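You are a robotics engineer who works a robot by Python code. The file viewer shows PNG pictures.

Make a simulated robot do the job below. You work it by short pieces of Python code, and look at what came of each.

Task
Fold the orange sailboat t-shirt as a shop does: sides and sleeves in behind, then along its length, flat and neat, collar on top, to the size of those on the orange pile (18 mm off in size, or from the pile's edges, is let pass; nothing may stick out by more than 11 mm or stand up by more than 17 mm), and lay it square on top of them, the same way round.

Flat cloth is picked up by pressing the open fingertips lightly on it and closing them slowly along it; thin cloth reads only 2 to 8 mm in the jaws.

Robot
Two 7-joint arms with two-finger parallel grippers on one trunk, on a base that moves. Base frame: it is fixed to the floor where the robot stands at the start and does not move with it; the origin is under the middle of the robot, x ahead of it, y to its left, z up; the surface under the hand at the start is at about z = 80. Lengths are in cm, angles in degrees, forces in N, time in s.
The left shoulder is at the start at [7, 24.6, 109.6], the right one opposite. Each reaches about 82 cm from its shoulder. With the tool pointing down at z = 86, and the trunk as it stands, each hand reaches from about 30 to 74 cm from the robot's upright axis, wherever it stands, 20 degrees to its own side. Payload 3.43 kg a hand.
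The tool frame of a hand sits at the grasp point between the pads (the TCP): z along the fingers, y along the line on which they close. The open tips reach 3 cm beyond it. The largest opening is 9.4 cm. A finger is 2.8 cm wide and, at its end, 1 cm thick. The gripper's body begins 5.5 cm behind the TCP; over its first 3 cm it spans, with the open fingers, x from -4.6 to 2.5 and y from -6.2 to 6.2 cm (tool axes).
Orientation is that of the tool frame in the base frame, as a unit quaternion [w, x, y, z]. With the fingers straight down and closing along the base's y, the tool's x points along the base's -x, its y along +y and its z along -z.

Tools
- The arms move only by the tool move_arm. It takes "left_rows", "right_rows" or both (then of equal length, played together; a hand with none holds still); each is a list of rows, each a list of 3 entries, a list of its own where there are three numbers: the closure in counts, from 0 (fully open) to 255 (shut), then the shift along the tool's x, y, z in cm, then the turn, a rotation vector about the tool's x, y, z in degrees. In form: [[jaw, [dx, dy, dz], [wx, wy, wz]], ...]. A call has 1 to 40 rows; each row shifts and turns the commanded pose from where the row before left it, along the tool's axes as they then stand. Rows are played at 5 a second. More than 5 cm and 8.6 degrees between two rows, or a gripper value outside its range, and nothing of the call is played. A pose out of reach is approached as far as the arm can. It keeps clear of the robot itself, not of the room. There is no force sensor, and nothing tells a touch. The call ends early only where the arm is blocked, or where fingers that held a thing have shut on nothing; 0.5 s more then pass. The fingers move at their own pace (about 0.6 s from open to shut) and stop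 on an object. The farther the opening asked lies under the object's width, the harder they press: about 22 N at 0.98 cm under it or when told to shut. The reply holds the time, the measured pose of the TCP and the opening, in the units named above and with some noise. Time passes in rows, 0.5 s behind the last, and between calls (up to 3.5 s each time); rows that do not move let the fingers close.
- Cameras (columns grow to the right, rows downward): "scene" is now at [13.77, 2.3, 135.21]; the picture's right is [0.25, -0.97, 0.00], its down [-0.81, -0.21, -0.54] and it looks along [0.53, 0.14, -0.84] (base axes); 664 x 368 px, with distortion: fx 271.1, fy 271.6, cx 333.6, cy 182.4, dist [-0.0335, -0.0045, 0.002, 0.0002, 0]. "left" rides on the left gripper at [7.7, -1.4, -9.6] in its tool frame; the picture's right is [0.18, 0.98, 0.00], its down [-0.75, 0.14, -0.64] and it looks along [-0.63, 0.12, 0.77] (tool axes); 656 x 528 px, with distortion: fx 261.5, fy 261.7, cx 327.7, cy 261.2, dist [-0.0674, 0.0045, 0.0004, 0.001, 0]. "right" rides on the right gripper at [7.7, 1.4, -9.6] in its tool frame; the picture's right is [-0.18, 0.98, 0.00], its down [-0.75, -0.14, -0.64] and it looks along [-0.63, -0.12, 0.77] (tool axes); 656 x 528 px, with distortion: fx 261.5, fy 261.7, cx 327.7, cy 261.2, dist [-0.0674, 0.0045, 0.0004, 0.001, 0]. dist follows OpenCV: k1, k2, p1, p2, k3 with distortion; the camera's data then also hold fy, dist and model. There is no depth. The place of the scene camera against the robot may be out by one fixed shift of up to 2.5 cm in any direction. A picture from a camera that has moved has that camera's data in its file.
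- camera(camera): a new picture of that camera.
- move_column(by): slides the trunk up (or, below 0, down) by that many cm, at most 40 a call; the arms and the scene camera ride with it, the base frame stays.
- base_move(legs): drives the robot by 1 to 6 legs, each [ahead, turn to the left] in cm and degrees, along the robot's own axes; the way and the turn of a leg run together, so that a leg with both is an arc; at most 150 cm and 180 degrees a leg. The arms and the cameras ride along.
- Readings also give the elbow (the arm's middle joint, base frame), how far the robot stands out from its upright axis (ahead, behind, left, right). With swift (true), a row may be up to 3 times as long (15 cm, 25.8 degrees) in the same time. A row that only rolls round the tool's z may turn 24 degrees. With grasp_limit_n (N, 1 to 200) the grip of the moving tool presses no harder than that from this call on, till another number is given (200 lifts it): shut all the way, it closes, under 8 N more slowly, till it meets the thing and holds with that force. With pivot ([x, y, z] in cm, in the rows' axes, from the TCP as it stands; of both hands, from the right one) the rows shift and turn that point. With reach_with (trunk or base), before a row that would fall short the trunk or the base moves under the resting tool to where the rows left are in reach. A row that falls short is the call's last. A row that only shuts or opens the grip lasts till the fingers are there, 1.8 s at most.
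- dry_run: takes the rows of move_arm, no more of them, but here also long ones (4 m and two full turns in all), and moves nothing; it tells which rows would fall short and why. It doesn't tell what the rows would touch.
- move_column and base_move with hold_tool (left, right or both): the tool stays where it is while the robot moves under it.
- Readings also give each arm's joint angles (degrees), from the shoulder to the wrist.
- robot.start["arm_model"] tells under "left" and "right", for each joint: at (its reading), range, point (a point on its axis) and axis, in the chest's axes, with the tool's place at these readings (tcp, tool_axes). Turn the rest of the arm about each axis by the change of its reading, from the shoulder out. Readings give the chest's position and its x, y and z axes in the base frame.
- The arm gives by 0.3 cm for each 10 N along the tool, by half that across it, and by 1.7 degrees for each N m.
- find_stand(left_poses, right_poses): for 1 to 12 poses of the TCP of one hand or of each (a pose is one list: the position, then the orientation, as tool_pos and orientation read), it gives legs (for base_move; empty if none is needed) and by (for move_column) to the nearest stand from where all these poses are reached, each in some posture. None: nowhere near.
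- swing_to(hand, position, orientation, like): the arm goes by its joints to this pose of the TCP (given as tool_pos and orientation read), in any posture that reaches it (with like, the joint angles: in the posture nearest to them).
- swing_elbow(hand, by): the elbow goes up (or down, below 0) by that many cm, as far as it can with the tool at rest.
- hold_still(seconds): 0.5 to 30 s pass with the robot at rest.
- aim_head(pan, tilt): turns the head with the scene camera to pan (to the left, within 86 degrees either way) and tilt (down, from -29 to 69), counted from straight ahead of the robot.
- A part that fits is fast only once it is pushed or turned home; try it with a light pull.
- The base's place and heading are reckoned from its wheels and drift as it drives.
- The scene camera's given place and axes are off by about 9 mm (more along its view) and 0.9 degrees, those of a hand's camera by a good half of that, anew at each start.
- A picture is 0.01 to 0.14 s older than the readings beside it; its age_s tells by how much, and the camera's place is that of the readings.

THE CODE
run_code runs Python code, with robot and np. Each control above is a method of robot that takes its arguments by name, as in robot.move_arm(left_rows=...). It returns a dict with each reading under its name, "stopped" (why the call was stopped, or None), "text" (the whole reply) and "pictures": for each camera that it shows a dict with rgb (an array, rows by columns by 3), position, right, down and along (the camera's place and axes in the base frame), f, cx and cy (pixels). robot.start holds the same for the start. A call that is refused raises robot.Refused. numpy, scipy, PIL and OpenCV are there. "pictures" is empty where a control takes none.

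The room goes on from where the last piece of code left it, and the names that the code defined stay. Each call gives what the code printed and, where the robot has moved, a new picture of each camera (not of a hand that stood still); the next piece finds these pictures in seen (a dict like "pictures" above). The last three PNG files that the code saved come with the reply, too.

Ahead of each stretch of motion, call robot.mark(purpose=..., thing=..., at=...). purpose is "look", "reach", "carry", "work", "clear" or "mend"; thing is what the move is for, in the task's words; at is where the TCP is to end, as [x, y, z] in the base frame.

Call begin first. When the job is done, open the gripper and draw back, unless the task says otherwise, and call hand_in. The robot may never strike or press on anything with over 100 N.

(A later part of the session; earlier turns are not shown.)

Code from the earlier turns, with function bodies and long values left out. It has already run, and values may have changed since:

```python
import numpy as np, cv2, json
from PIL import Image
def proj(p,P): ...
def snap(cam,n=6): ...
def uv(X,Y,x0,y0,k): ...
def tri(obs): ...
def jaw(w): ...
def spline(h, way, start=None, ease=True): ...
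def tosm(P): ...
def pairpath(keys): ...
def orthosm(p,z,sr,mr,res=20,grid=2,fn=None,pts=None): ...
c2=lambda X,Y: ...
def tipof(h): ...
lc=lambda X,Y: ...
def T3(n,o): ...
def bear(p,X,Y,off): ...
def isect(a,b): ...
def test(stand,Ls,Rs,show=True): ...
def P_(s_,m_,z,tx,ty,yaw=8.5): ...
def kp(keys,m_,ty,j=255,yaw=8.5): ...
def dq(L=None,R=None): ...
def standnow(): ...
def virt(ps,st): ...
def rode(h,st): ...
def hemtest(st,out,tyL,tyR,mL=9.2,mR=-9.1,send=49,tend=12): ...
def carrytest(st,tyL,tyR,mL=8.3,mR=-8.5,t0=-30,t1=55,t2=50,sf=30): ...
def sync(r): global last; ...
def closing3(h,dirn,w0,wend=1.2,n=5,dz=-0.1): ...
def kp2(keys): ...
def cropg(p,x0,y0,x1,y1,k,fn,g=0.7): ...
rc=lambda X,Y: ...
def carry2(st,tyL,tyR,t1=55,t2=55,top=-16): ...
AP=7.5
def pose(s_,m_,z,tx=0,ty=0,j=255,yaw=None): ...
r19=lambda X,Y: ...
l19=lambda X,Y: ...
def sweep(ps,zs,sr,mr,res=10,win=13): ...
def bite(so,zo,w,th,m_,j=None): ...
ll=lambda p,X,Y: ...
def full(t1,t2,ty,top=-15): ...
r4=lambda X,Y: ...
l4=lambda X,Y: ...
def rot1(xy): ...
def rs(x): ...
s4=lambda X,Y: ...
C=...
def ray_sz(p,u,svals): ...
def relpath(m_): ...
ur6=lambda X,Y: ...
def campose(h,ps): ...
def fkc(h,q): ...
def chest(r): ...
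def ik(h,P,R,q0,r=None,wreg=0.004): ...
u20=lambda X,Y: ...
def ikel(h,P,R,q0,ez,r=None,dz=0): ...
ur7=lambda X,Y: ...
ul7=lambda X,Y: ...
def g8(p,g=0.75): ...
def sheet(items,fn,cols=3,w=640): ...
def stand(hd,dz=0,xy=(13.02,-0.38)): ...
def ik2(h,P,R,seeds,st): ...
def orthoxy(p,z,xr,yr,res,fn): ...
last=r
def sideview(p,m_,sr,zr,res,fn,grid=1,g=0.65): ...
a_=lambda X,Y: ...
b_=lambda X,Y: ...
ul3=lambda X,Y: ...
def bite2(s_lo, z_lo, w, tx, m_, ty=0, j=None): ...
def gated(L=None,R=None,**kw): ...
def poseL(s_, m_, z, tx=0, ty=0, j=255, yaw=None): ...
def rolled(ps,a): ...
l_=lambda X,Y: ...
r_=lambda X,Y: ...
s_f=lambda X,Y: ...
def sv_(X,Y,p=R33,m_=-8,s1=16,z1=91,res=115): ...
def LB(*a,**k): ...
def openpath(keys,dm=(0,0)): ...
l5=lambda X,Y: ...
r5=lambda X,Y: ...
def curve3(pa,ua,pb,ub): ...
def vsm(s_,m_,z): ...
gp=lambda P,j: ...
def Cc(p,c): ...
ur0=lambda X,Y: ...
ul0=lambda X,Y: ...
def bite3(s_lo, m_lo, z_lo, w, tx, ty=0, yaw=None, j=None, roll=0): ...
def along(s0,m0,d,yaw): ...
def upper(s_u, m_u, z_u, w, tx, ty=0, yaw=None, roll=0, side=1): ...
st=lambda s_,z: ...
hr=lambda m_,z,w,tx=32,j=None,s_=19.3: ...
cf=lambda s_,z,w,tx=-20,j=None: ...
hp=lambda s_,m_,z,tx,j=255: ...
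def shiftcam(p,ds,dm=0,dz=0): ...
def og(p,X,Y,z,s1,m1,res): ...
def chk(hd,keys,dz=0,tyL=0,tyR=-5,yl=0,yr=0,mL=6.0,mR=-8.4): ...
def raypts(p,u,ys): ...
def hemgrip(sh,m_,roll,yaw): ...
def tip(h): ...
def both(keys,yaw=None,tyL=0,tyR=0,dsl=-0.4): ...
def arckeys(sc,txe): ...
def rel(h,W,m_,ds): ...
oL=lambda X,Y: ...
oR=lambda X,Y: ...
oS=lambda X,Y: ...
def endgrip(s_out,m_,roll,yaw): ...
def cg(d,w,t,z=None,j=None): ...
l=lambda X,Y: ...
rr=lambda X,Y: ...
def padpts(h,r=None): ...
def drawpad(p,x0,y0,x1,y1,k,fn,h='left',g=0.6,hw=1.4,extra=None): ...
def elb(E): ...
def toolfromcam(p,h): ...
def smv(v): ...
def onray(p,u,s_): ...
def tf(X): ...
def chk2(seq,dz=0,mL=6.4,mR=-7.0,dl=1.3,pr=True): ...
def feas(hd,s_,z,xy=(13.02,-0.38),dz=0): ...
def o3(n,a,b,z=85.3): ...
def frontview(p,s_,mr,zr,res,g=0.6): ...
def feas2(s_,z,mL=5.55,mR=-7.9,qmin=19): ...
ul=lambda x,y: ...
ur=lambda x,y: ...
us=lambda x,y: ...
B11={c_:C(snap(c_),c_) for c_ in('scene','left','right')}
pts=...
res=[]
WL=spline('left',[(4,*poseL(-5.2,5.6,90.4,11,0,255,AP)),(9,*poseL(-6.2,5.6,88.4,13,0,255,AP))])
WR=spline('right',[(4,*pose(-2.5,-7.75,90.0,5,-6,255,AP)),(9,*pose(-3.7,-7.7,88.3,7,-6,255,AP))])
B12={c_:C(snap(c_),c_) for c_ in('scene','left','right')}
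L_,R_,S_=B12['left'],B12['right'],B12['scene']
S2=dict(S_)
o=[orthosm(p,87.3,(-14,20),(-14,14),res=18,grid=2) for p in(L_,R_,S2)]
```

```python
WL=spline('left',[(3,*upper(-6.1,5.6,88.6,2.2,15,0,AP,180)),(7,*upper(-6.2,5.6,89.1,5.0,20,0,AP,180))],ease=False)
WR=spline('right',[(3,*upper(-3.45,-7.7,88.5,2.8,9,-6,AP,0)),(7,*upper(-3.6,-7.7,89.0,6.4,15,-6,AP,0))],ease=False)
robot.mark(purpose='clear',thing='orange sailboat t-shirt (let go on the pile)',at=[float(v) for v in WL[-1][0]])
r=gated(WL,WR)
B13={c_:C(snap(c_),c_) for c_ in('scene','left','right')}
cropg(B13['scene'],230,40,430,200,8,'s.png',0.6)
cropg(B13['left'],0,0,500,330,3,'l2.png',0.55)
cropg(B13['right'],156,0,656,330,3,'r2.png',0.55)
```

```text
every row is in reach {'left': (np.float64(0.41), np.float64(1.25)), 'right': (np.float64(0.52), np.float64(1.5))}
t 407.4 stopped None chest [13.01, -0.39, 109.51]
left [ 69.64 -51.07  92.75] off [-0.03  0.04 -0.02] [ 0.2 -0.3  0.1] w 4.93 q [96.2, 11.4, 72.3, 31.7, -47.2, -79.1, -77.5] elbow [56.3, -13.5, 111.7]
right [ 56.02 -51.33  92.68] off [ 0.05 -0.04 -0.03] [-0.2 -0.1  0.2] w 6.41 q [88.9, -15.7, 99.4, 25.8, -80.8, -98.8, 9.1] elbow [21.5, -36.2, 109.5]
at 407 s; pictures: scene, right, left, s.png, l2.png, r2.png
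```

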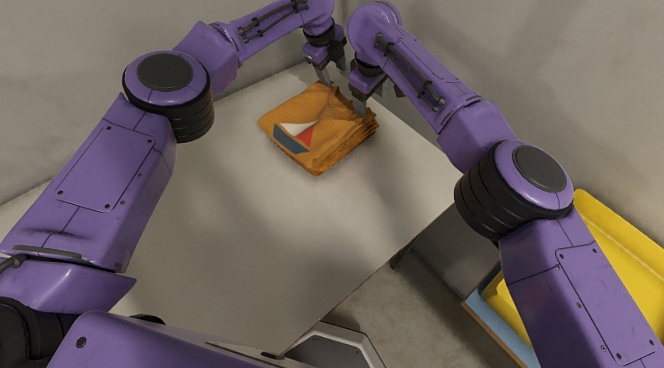

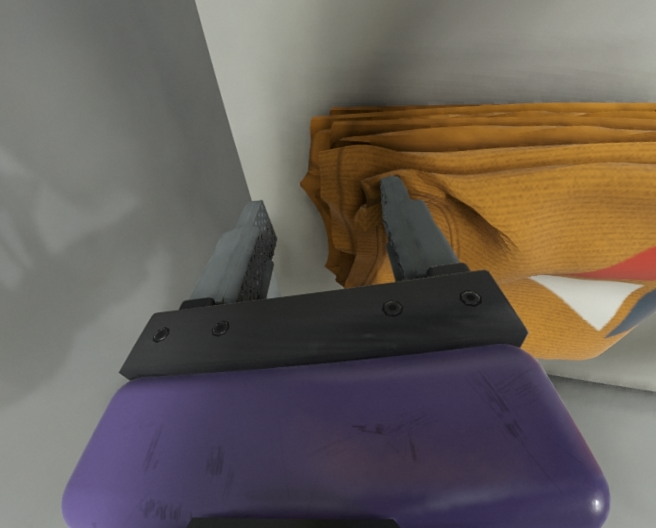

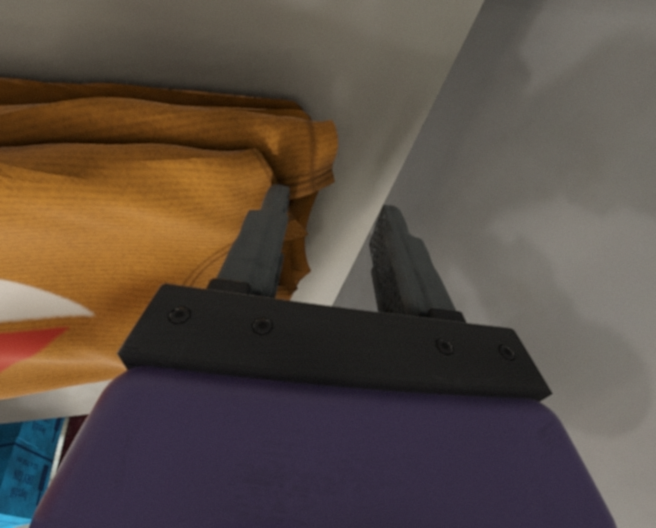

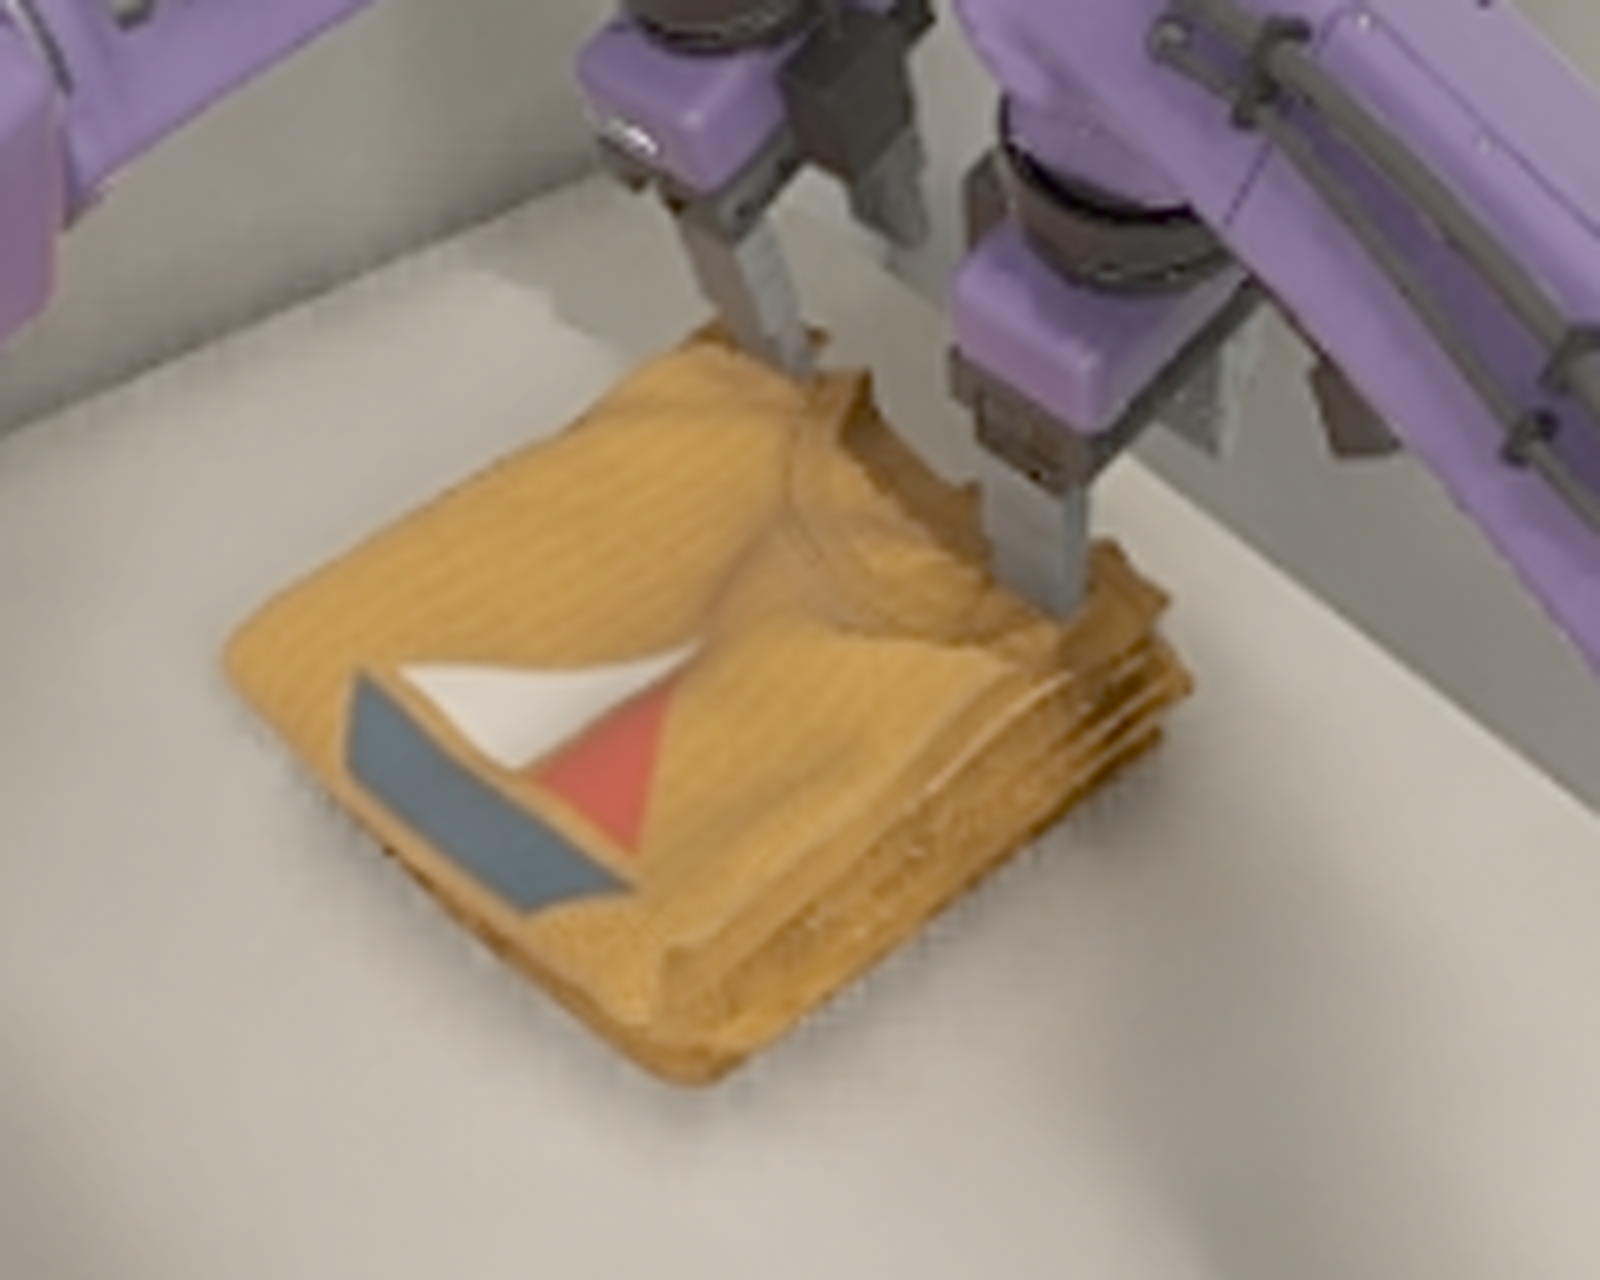

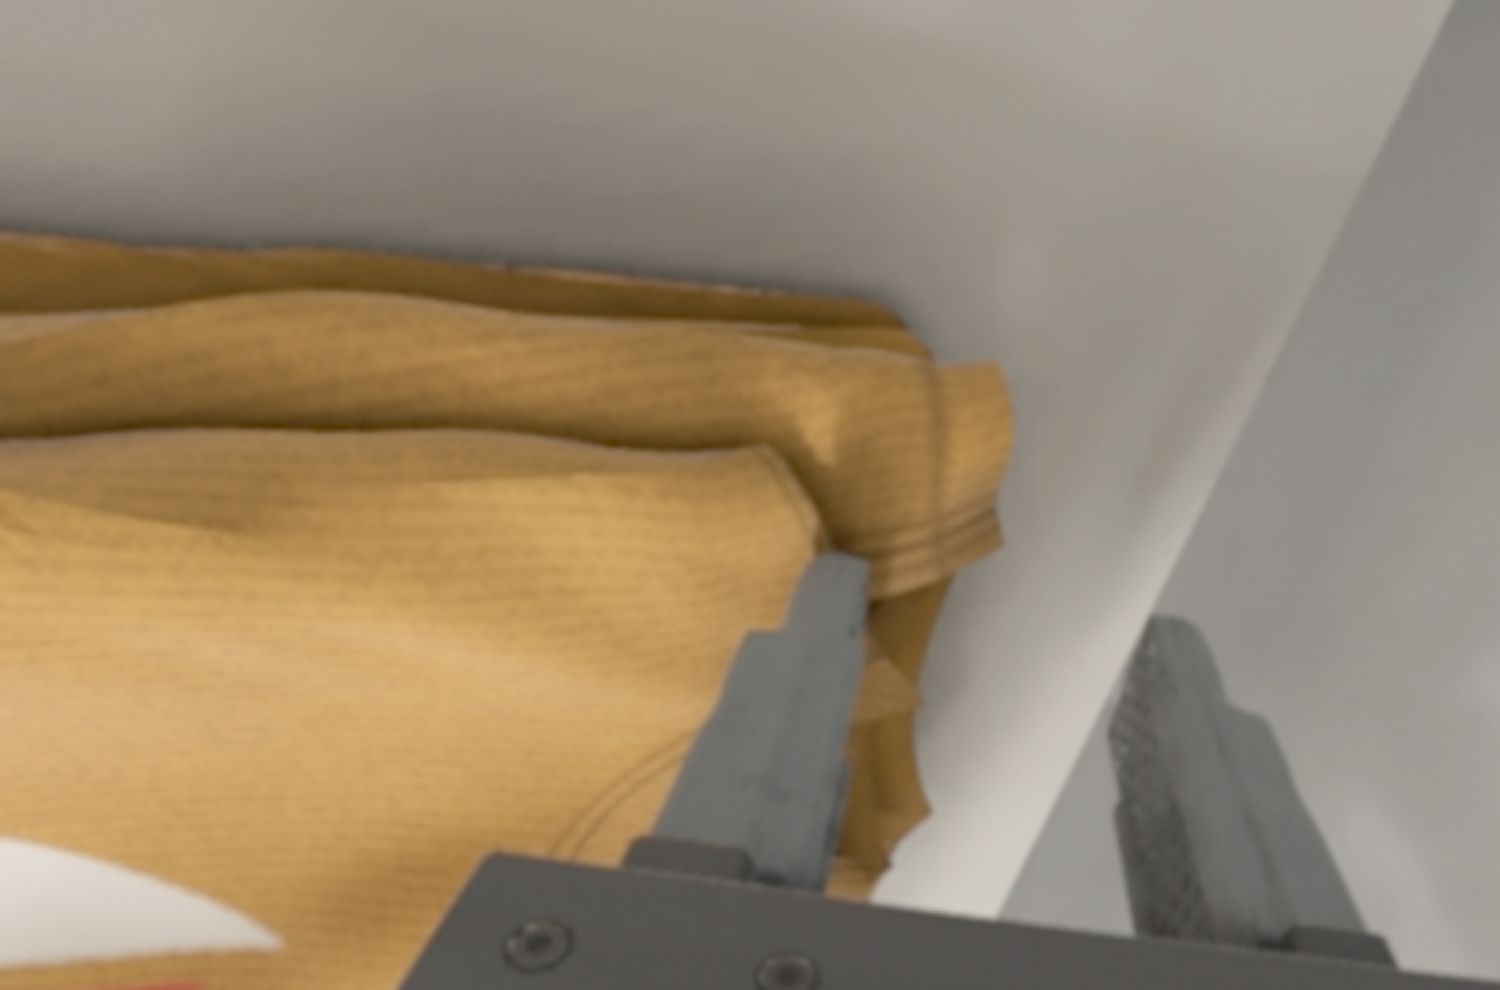

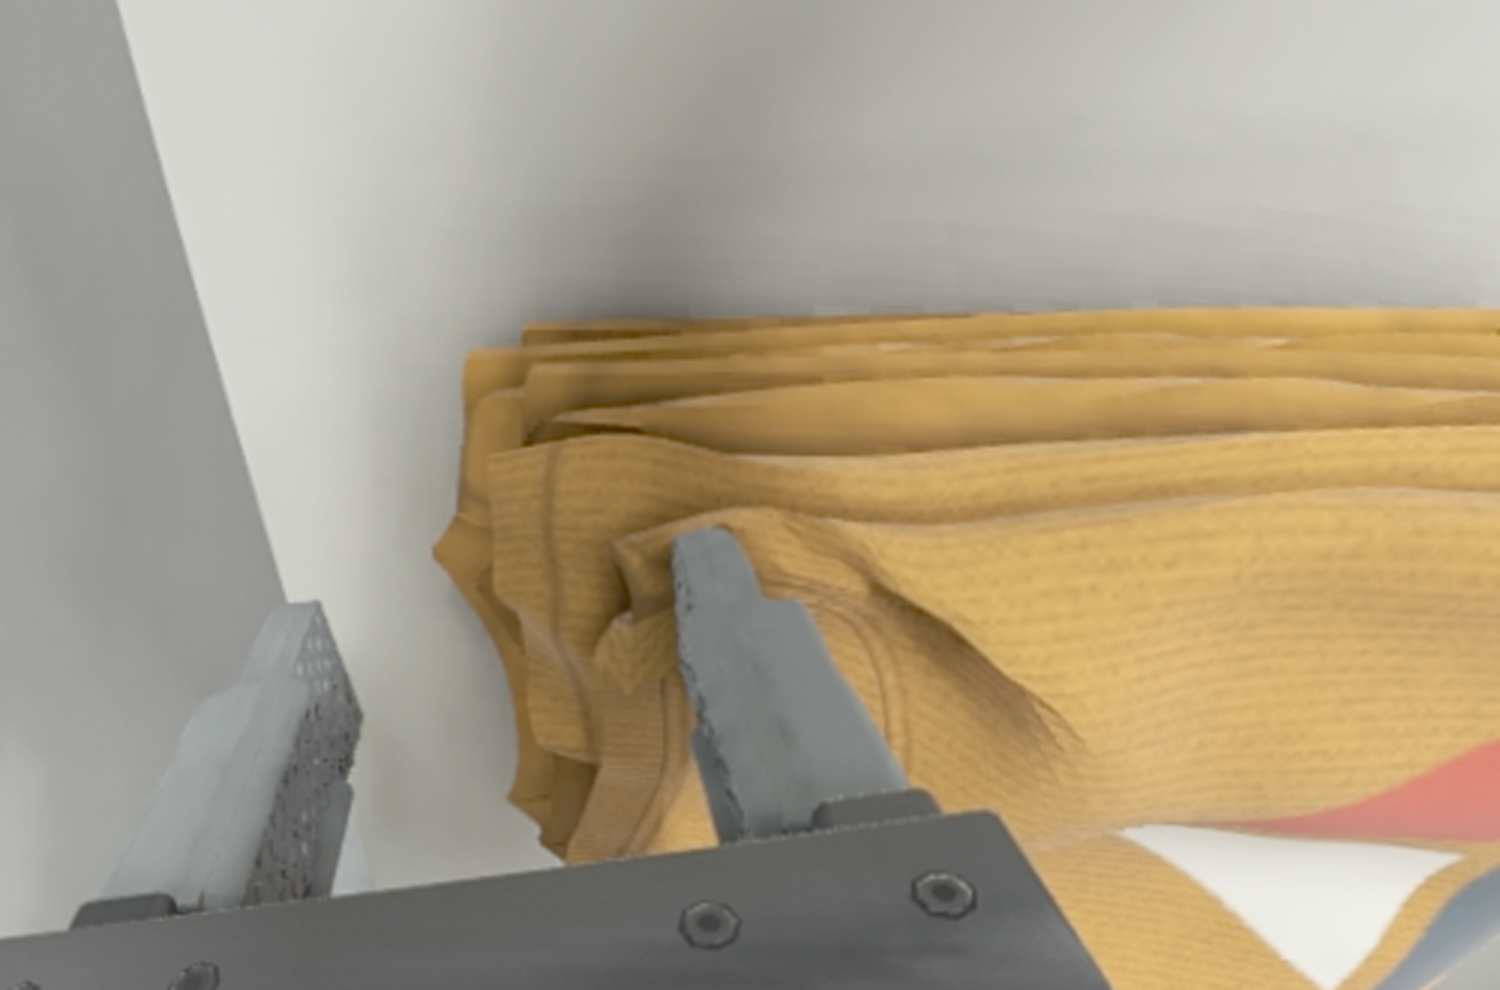

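```python
WL=spline('left',[(3,*upper(-6.0,5.7,91.5,5.0,19,0,AP,180)),(9,*poseL(-3.0,5.8,98.0,10,0,jaw(5.0),AP))])
WR=spline('right',[(3,*upper(-3.4,-7.7,91.5,6.4,14,-6,AP,0)),(9,*pose(-3.0,-7.7,98.0,9,-6,jaw(5.0),AP))])
robot.mark(purpose='clear',thing='orange sailboat t-shirt',at=[float(v) for v in WL[-1][0]])
r=gated(WL,WR)
B14={c_:C(snap(c_),c_) for c_ in('scene','left','right')}
cropg(B14['scene'],230,40,430,200,8,'s.png',0.6)
cropg(B14['left'],60,60,460,330,4,'l2.png',0.55)
cropg(B14['right'],200,60,600,330,4,'r2.png',0.55)
```

```text
every row is in reach {'left': (np.float64(1.8), np.float64(1.84)), 'right': (np.float64(1.49), np.float64(1.02))}
t 409.7 stopped None chest [13.02, -0.4, 109.5]
left [ 69.28 -46.07 100.96] off [0.07 0.01 0.01] [-0.2 -0.   0.2] w 4.93 q [104.3, 16.3, 76.7, 38.3, -41.2, -102.5, -64.9] elbow [57.7, -11.2, 115.9]
right [ 55.55 -47.98 100.93] off [ 0.03 -0.04 -0.02] [-0.1 -0.3  0.1] w 5.01 q [95.3, -16.5, 109.5, 26.8, -72.5, -114.6, 17.2] elbow [21.5, -35.8, 113.0]
at 410 s; pictures: scene, right, left, s.png, l2.png, r2.png
```

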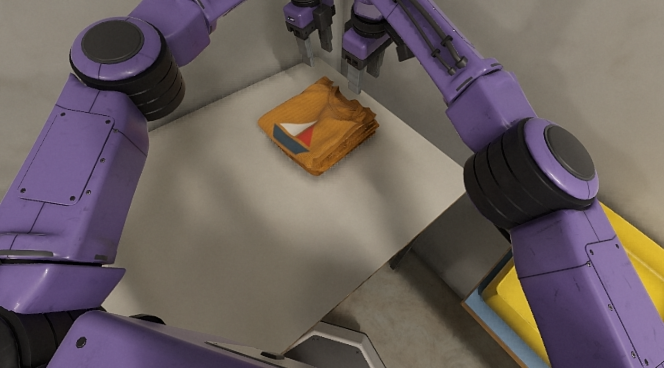

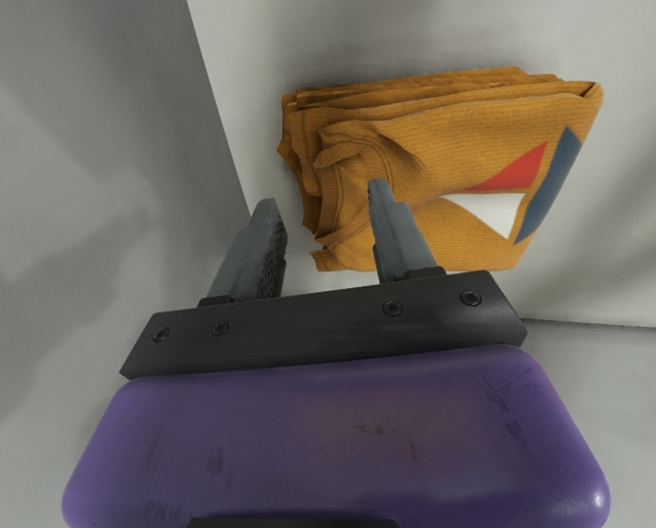

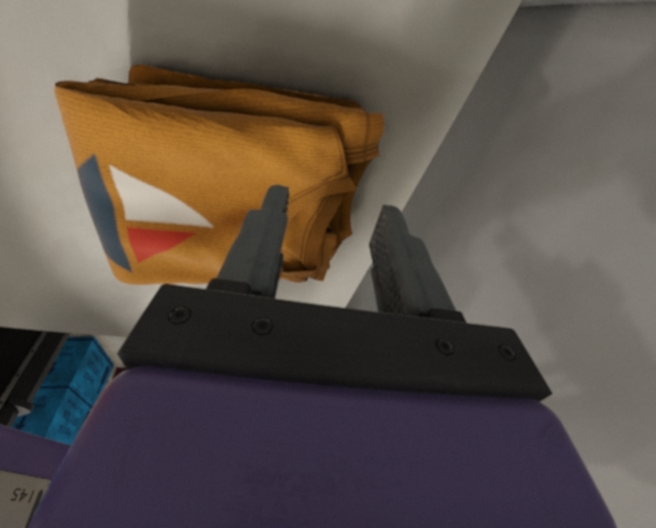

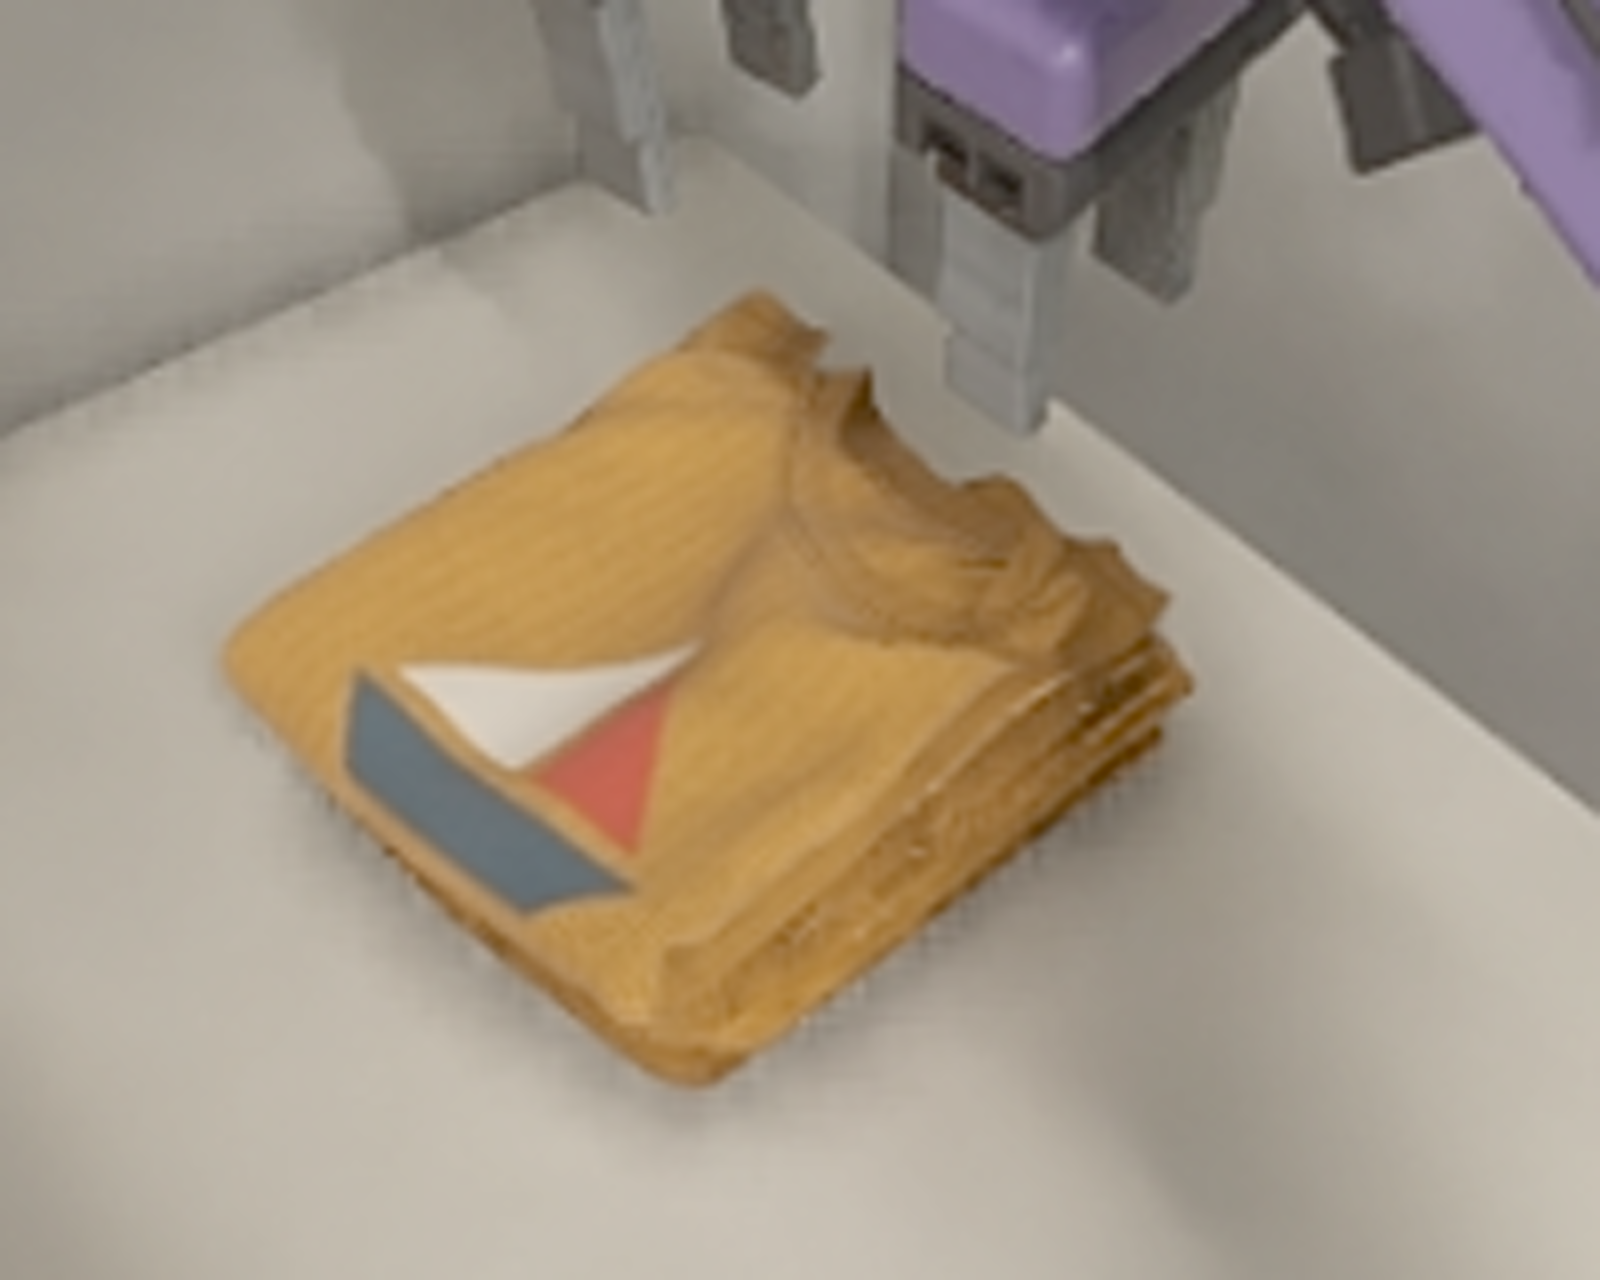

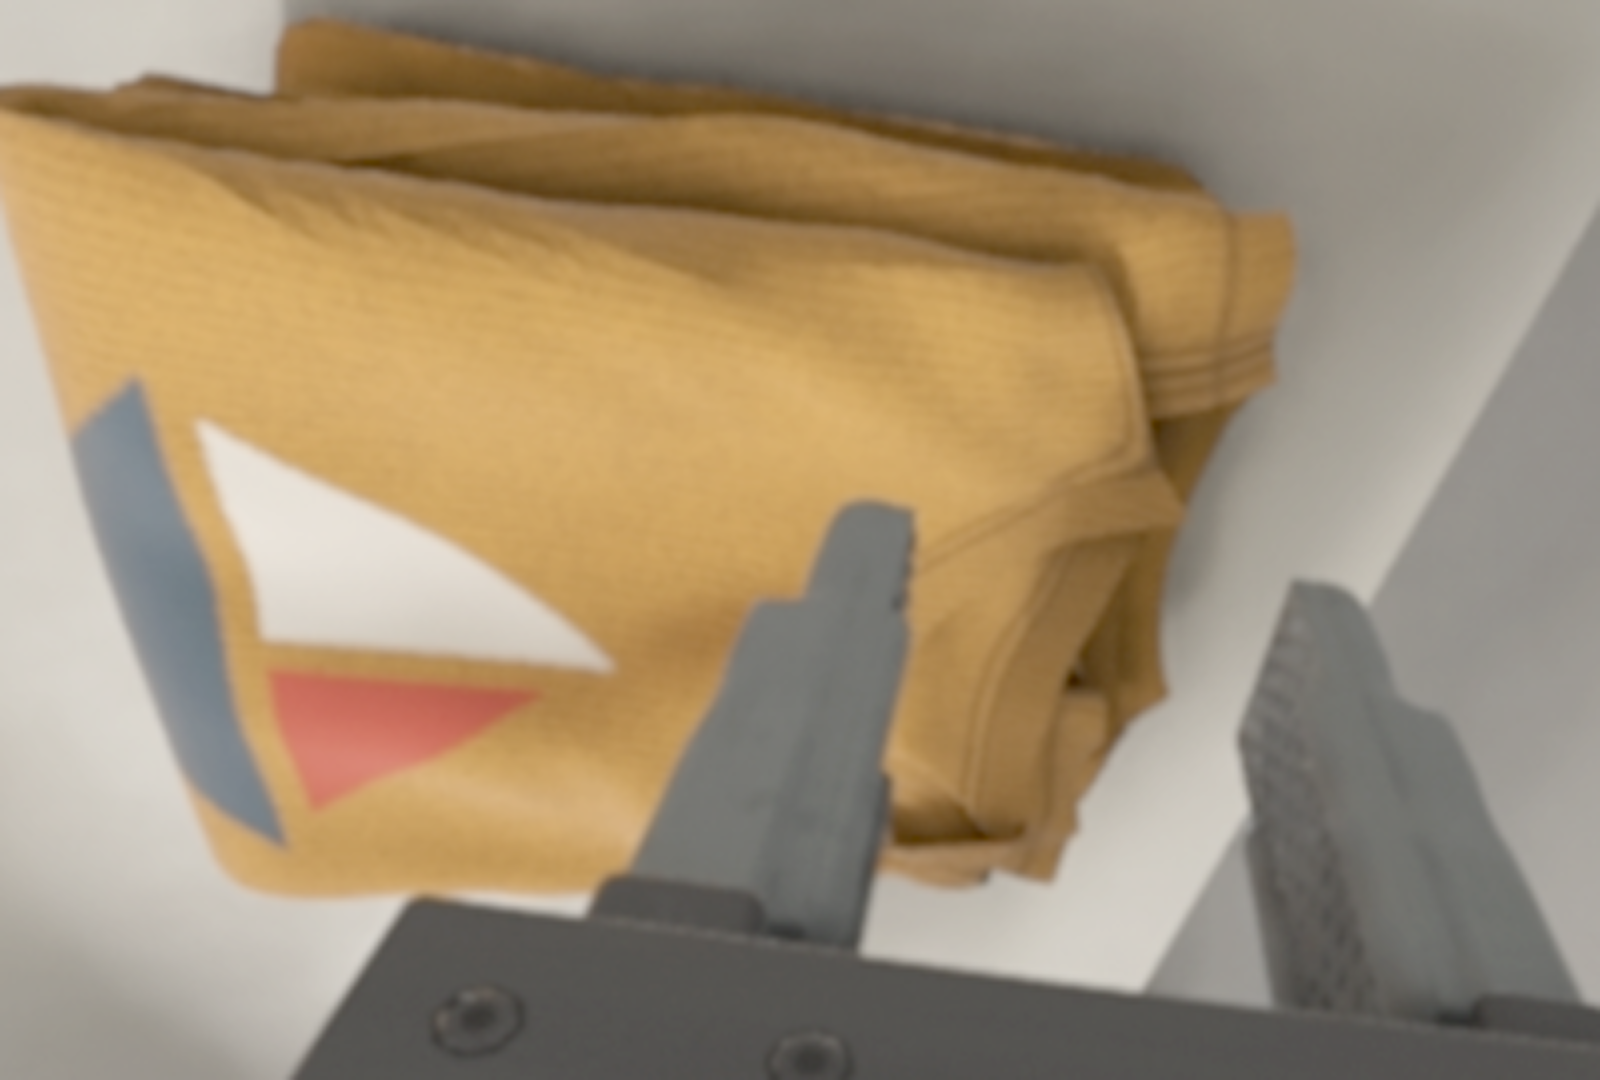

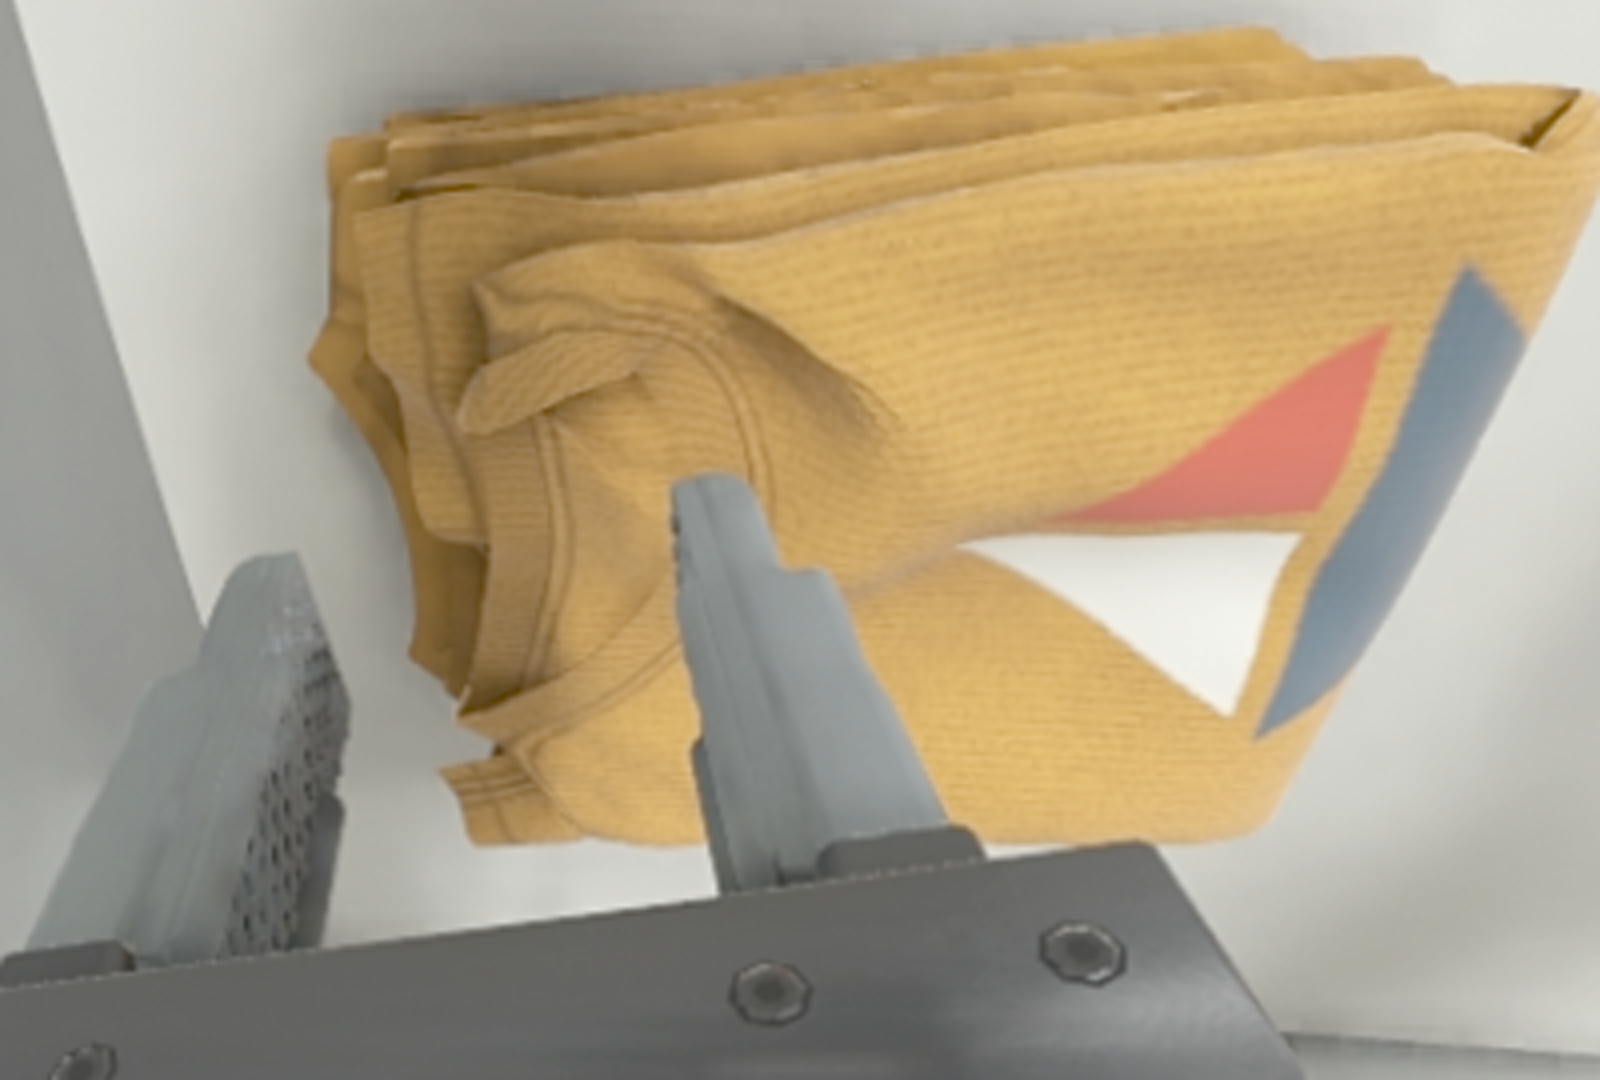

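```python
L_,R_,S_=B14['left'],B14['right'],B14['scene']
ul=lambda x,y:(L_,uv(x,y,60,60,4)); ur=lambda x,y:(R_,uv(x,y,200,60,4))
F={'far tip':((1186,520),(456,717)),'near tip':((1022,838),(460,425)),'far flap seam':((1277,382),(438,770)),'far flap out':((1293,212),(472,842)),
'near flap out':((1053,882),(353,214)),'near flap seam':((1108,692),(425,535)),'near shoulder':((990,880),(472,288)),'far shoulder':((1095,267),(590,832)),
'sail top':((617,672),(950,545)),'sail far':((196,418),(1230,717)),'sail mid':((262,640),(1303,535)),'red mid':((270,670),(1318,512)),'red near':((314,812),(1390,325)),'red top':((545,692),(1045,518)),'hull near':((289,851),(1467,262)),'hull far':((138,373),(1254,741)),
'pile tip':((1168,695),(412,657)),'far rib':((1155,468),(505,742))}
for n,(a,b) in F.items(): T3(n,[ul(*a),ur(*b)])
S2=dict(S_); S2['cx']=S_['cx']-0.6; S2['cy']=S_['cy']+0.7
o=[orthosm(p,88.3,(-14,20),(-14,14),res=18,grid=2) for p in(L_,R_,S2)]
Image.fromarray(np.hstack(o)).save('o.png')
o=[orthosm(p,87.0,(-14,20),(-14,14),res=18,grid=2) for p in(L_,R_,S2)]
Image.fromarray(np.hstack(o)).save('o2.png')
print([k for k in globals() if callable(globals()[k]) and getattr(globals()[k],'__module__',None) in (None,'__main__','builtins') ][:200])
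```

```text
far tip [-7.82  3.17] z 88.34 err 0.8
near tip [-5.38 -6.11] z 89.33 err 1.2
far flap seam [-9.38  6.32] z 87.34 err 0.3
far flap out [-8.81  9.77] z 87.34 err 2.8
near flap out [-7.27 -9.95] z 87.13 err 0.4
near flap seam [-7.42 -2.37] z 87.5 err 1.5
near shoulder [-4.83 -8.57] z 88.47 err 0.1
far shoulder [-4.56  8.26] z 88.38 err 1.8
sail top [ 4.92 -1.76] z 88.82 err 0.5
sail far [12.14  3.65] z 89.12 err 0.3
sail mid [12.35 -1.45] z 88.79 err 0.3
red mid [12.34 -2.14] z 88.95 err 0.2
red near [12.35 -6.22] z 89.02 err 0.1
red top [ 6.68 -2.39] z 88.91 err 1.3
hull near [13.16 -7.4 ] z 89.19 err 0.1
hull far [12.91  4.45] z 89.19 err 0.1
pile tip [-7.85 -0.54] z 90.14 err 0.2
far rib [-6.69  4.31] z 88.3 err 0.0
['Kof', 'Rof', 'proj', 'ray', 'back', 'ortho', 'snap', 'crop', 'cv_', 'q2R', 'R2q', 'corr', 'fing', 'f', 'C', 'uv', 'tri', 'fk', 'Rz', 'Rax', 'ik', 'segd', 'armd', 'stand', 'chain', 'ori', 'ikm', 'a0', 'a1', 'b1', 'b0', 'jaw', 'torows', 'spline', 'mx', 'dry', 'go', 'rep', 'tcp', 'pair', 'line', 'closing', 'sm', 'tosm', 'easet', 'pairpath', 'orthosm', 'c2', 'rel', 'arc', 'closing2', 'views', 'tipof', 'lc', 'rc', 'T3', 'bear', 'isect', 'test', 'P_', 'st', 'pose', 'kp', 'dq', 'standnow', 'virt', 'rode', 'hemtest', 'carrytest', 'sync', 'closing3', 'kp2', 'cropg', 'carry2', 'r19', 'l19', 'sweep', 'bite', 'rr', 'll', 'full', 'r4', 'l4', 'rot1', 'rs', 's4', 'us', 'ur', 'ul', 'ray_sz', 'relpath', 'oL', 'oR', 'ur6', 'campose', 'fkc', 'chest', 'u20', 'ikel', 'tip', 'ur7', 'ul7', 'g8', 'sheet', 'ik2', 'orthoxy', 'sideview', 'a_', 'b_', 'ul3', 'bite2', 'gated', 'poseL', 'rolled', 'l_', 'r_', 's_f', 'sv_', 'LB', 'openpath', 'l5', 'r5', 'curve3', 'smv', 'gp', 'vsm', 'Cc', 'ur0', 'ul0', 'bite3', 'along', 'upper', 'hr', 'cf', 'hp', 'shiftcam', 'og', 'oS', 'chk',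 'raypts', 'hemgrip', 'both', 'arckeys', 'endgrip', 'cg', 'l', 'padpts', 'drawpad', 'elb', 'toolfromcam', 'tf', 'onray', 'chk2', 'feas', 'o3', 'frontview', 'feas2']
at 410 s; pictures: o.png, o2.png
```

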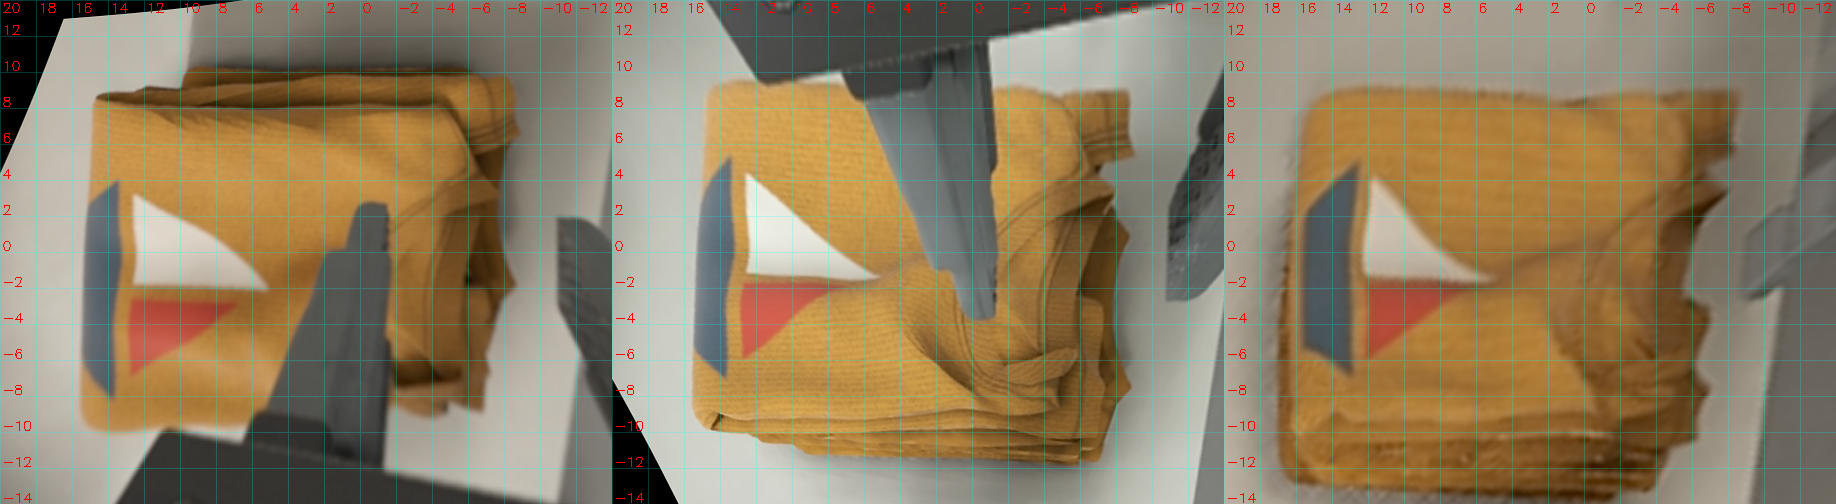

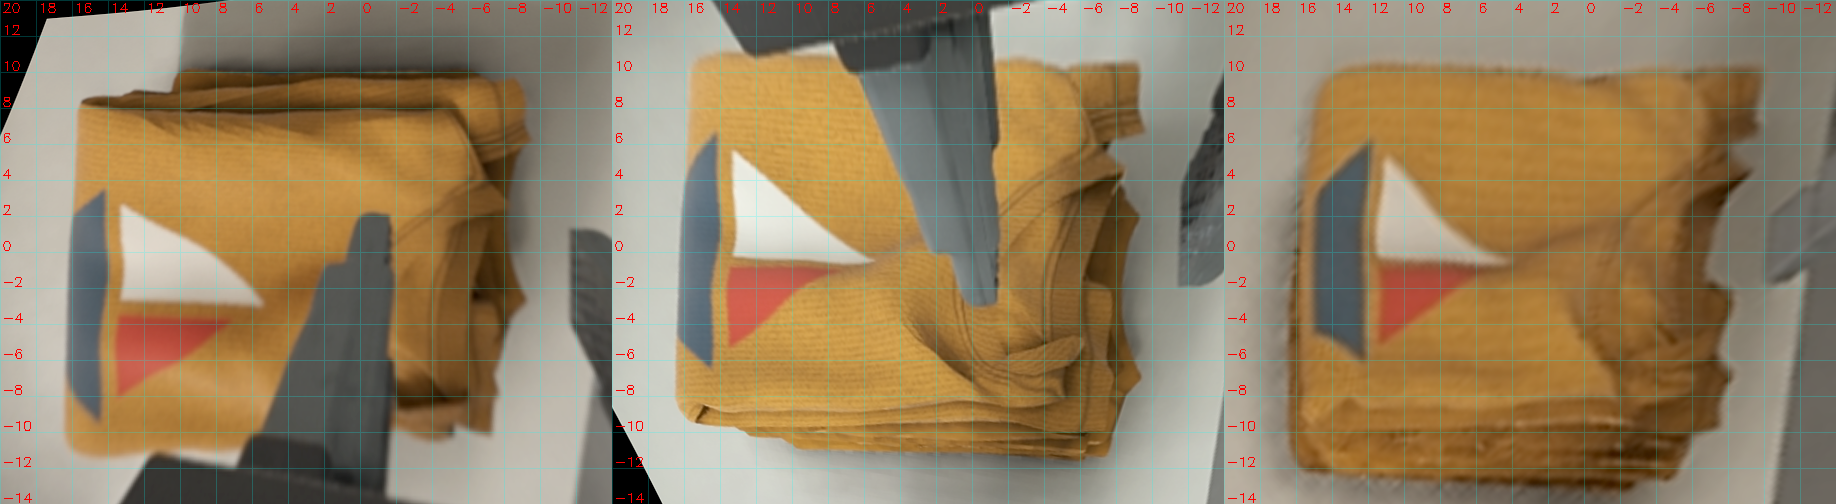

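```python
q=np.array(last['left_joint angles'],float)
way=[(7,*poseL(8,2.8,97.5,24,0,jaw(5.0),AP)),(13,*bite3(17.5,0.2,92.5,5.0,43,0,AP,None,180)),(18,*bite3(18.6,-0.5,88.4,5.0,52,0,AP,None,180))]
for w_ in way+[(0,*bite3(15.9,-0.5,86.3,5.0,52,0,AP,None,180)),(0,*bite3(18.2,-0.5,87.2,0.6,52,0,AP,None,180))]:
    q,e,pts=ik('left',w_[1],w_[2],q); print(round(e,2),q.round(0),pts[3].round(1),elb(pts[3]))
WL=spline('left',way)
robot.mark(purpose='reach',thing='orange sailboat t-shirt (fold end)',at=[float(v) for v in WL[-1][0]])
r=gated(WL)
B15={c_:C(snap(c_),c_) for c_ in('scene','left','right')}
drawpad(B15['left'],160,40,560,330,4,'l2.png',g=0.55)
drawpad(B15['right'],400,30,656,300,5,'r2.png',g=0.55)
```

```text
0.01 [109.  55.  79.  99. -61. -83. -50.] [ 65.6   6.2 115.2] 62.3
0.0 [104.  82.  77. 131. -91. -58. -47.] [ 64.   19.3 110.5] 50.3
0.0 [  98.   90.   71.  137. -116.  -41.  -43.] [ 62.4  22.6 108.9] 46.7
0.0 [  95.   82.   70.  132. -123.  -38.  -37.] [ 64.   19.3 109.1] 50.2
0.0 [  94.   90.   69.  137. -125.  -36.  -41.] [ 62.2  23.  108.6] 46.1
every row is in reach {'left': (np.float64(2.05), np.float64(3.49))}
t 413.7 stopped None chest [13.03, -0.38, 109.59]
left [ 60.11 -25.23  92.18] off [ 0.   -0.04 -0.04] [-0.1  0.   0.1] w 4.93 q [104.1, 89.3, 64.1, 137.1, -116.8, -40.6, -42.7] elbow [62.5, 22.5, 109.1]
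right [ 55.56 -47.95 100.92] off [ 0.04 -0.01 -0.03] [-0.1 -0.3  0.1] w 5.01 q [95.2, -16.5, 109.3, 27.0, -72.5, -114.5, 17.3] elbow [21.5, -35.8, 113.0]
at 414 s; pictures: scene, left, l2.png, r2.png
```

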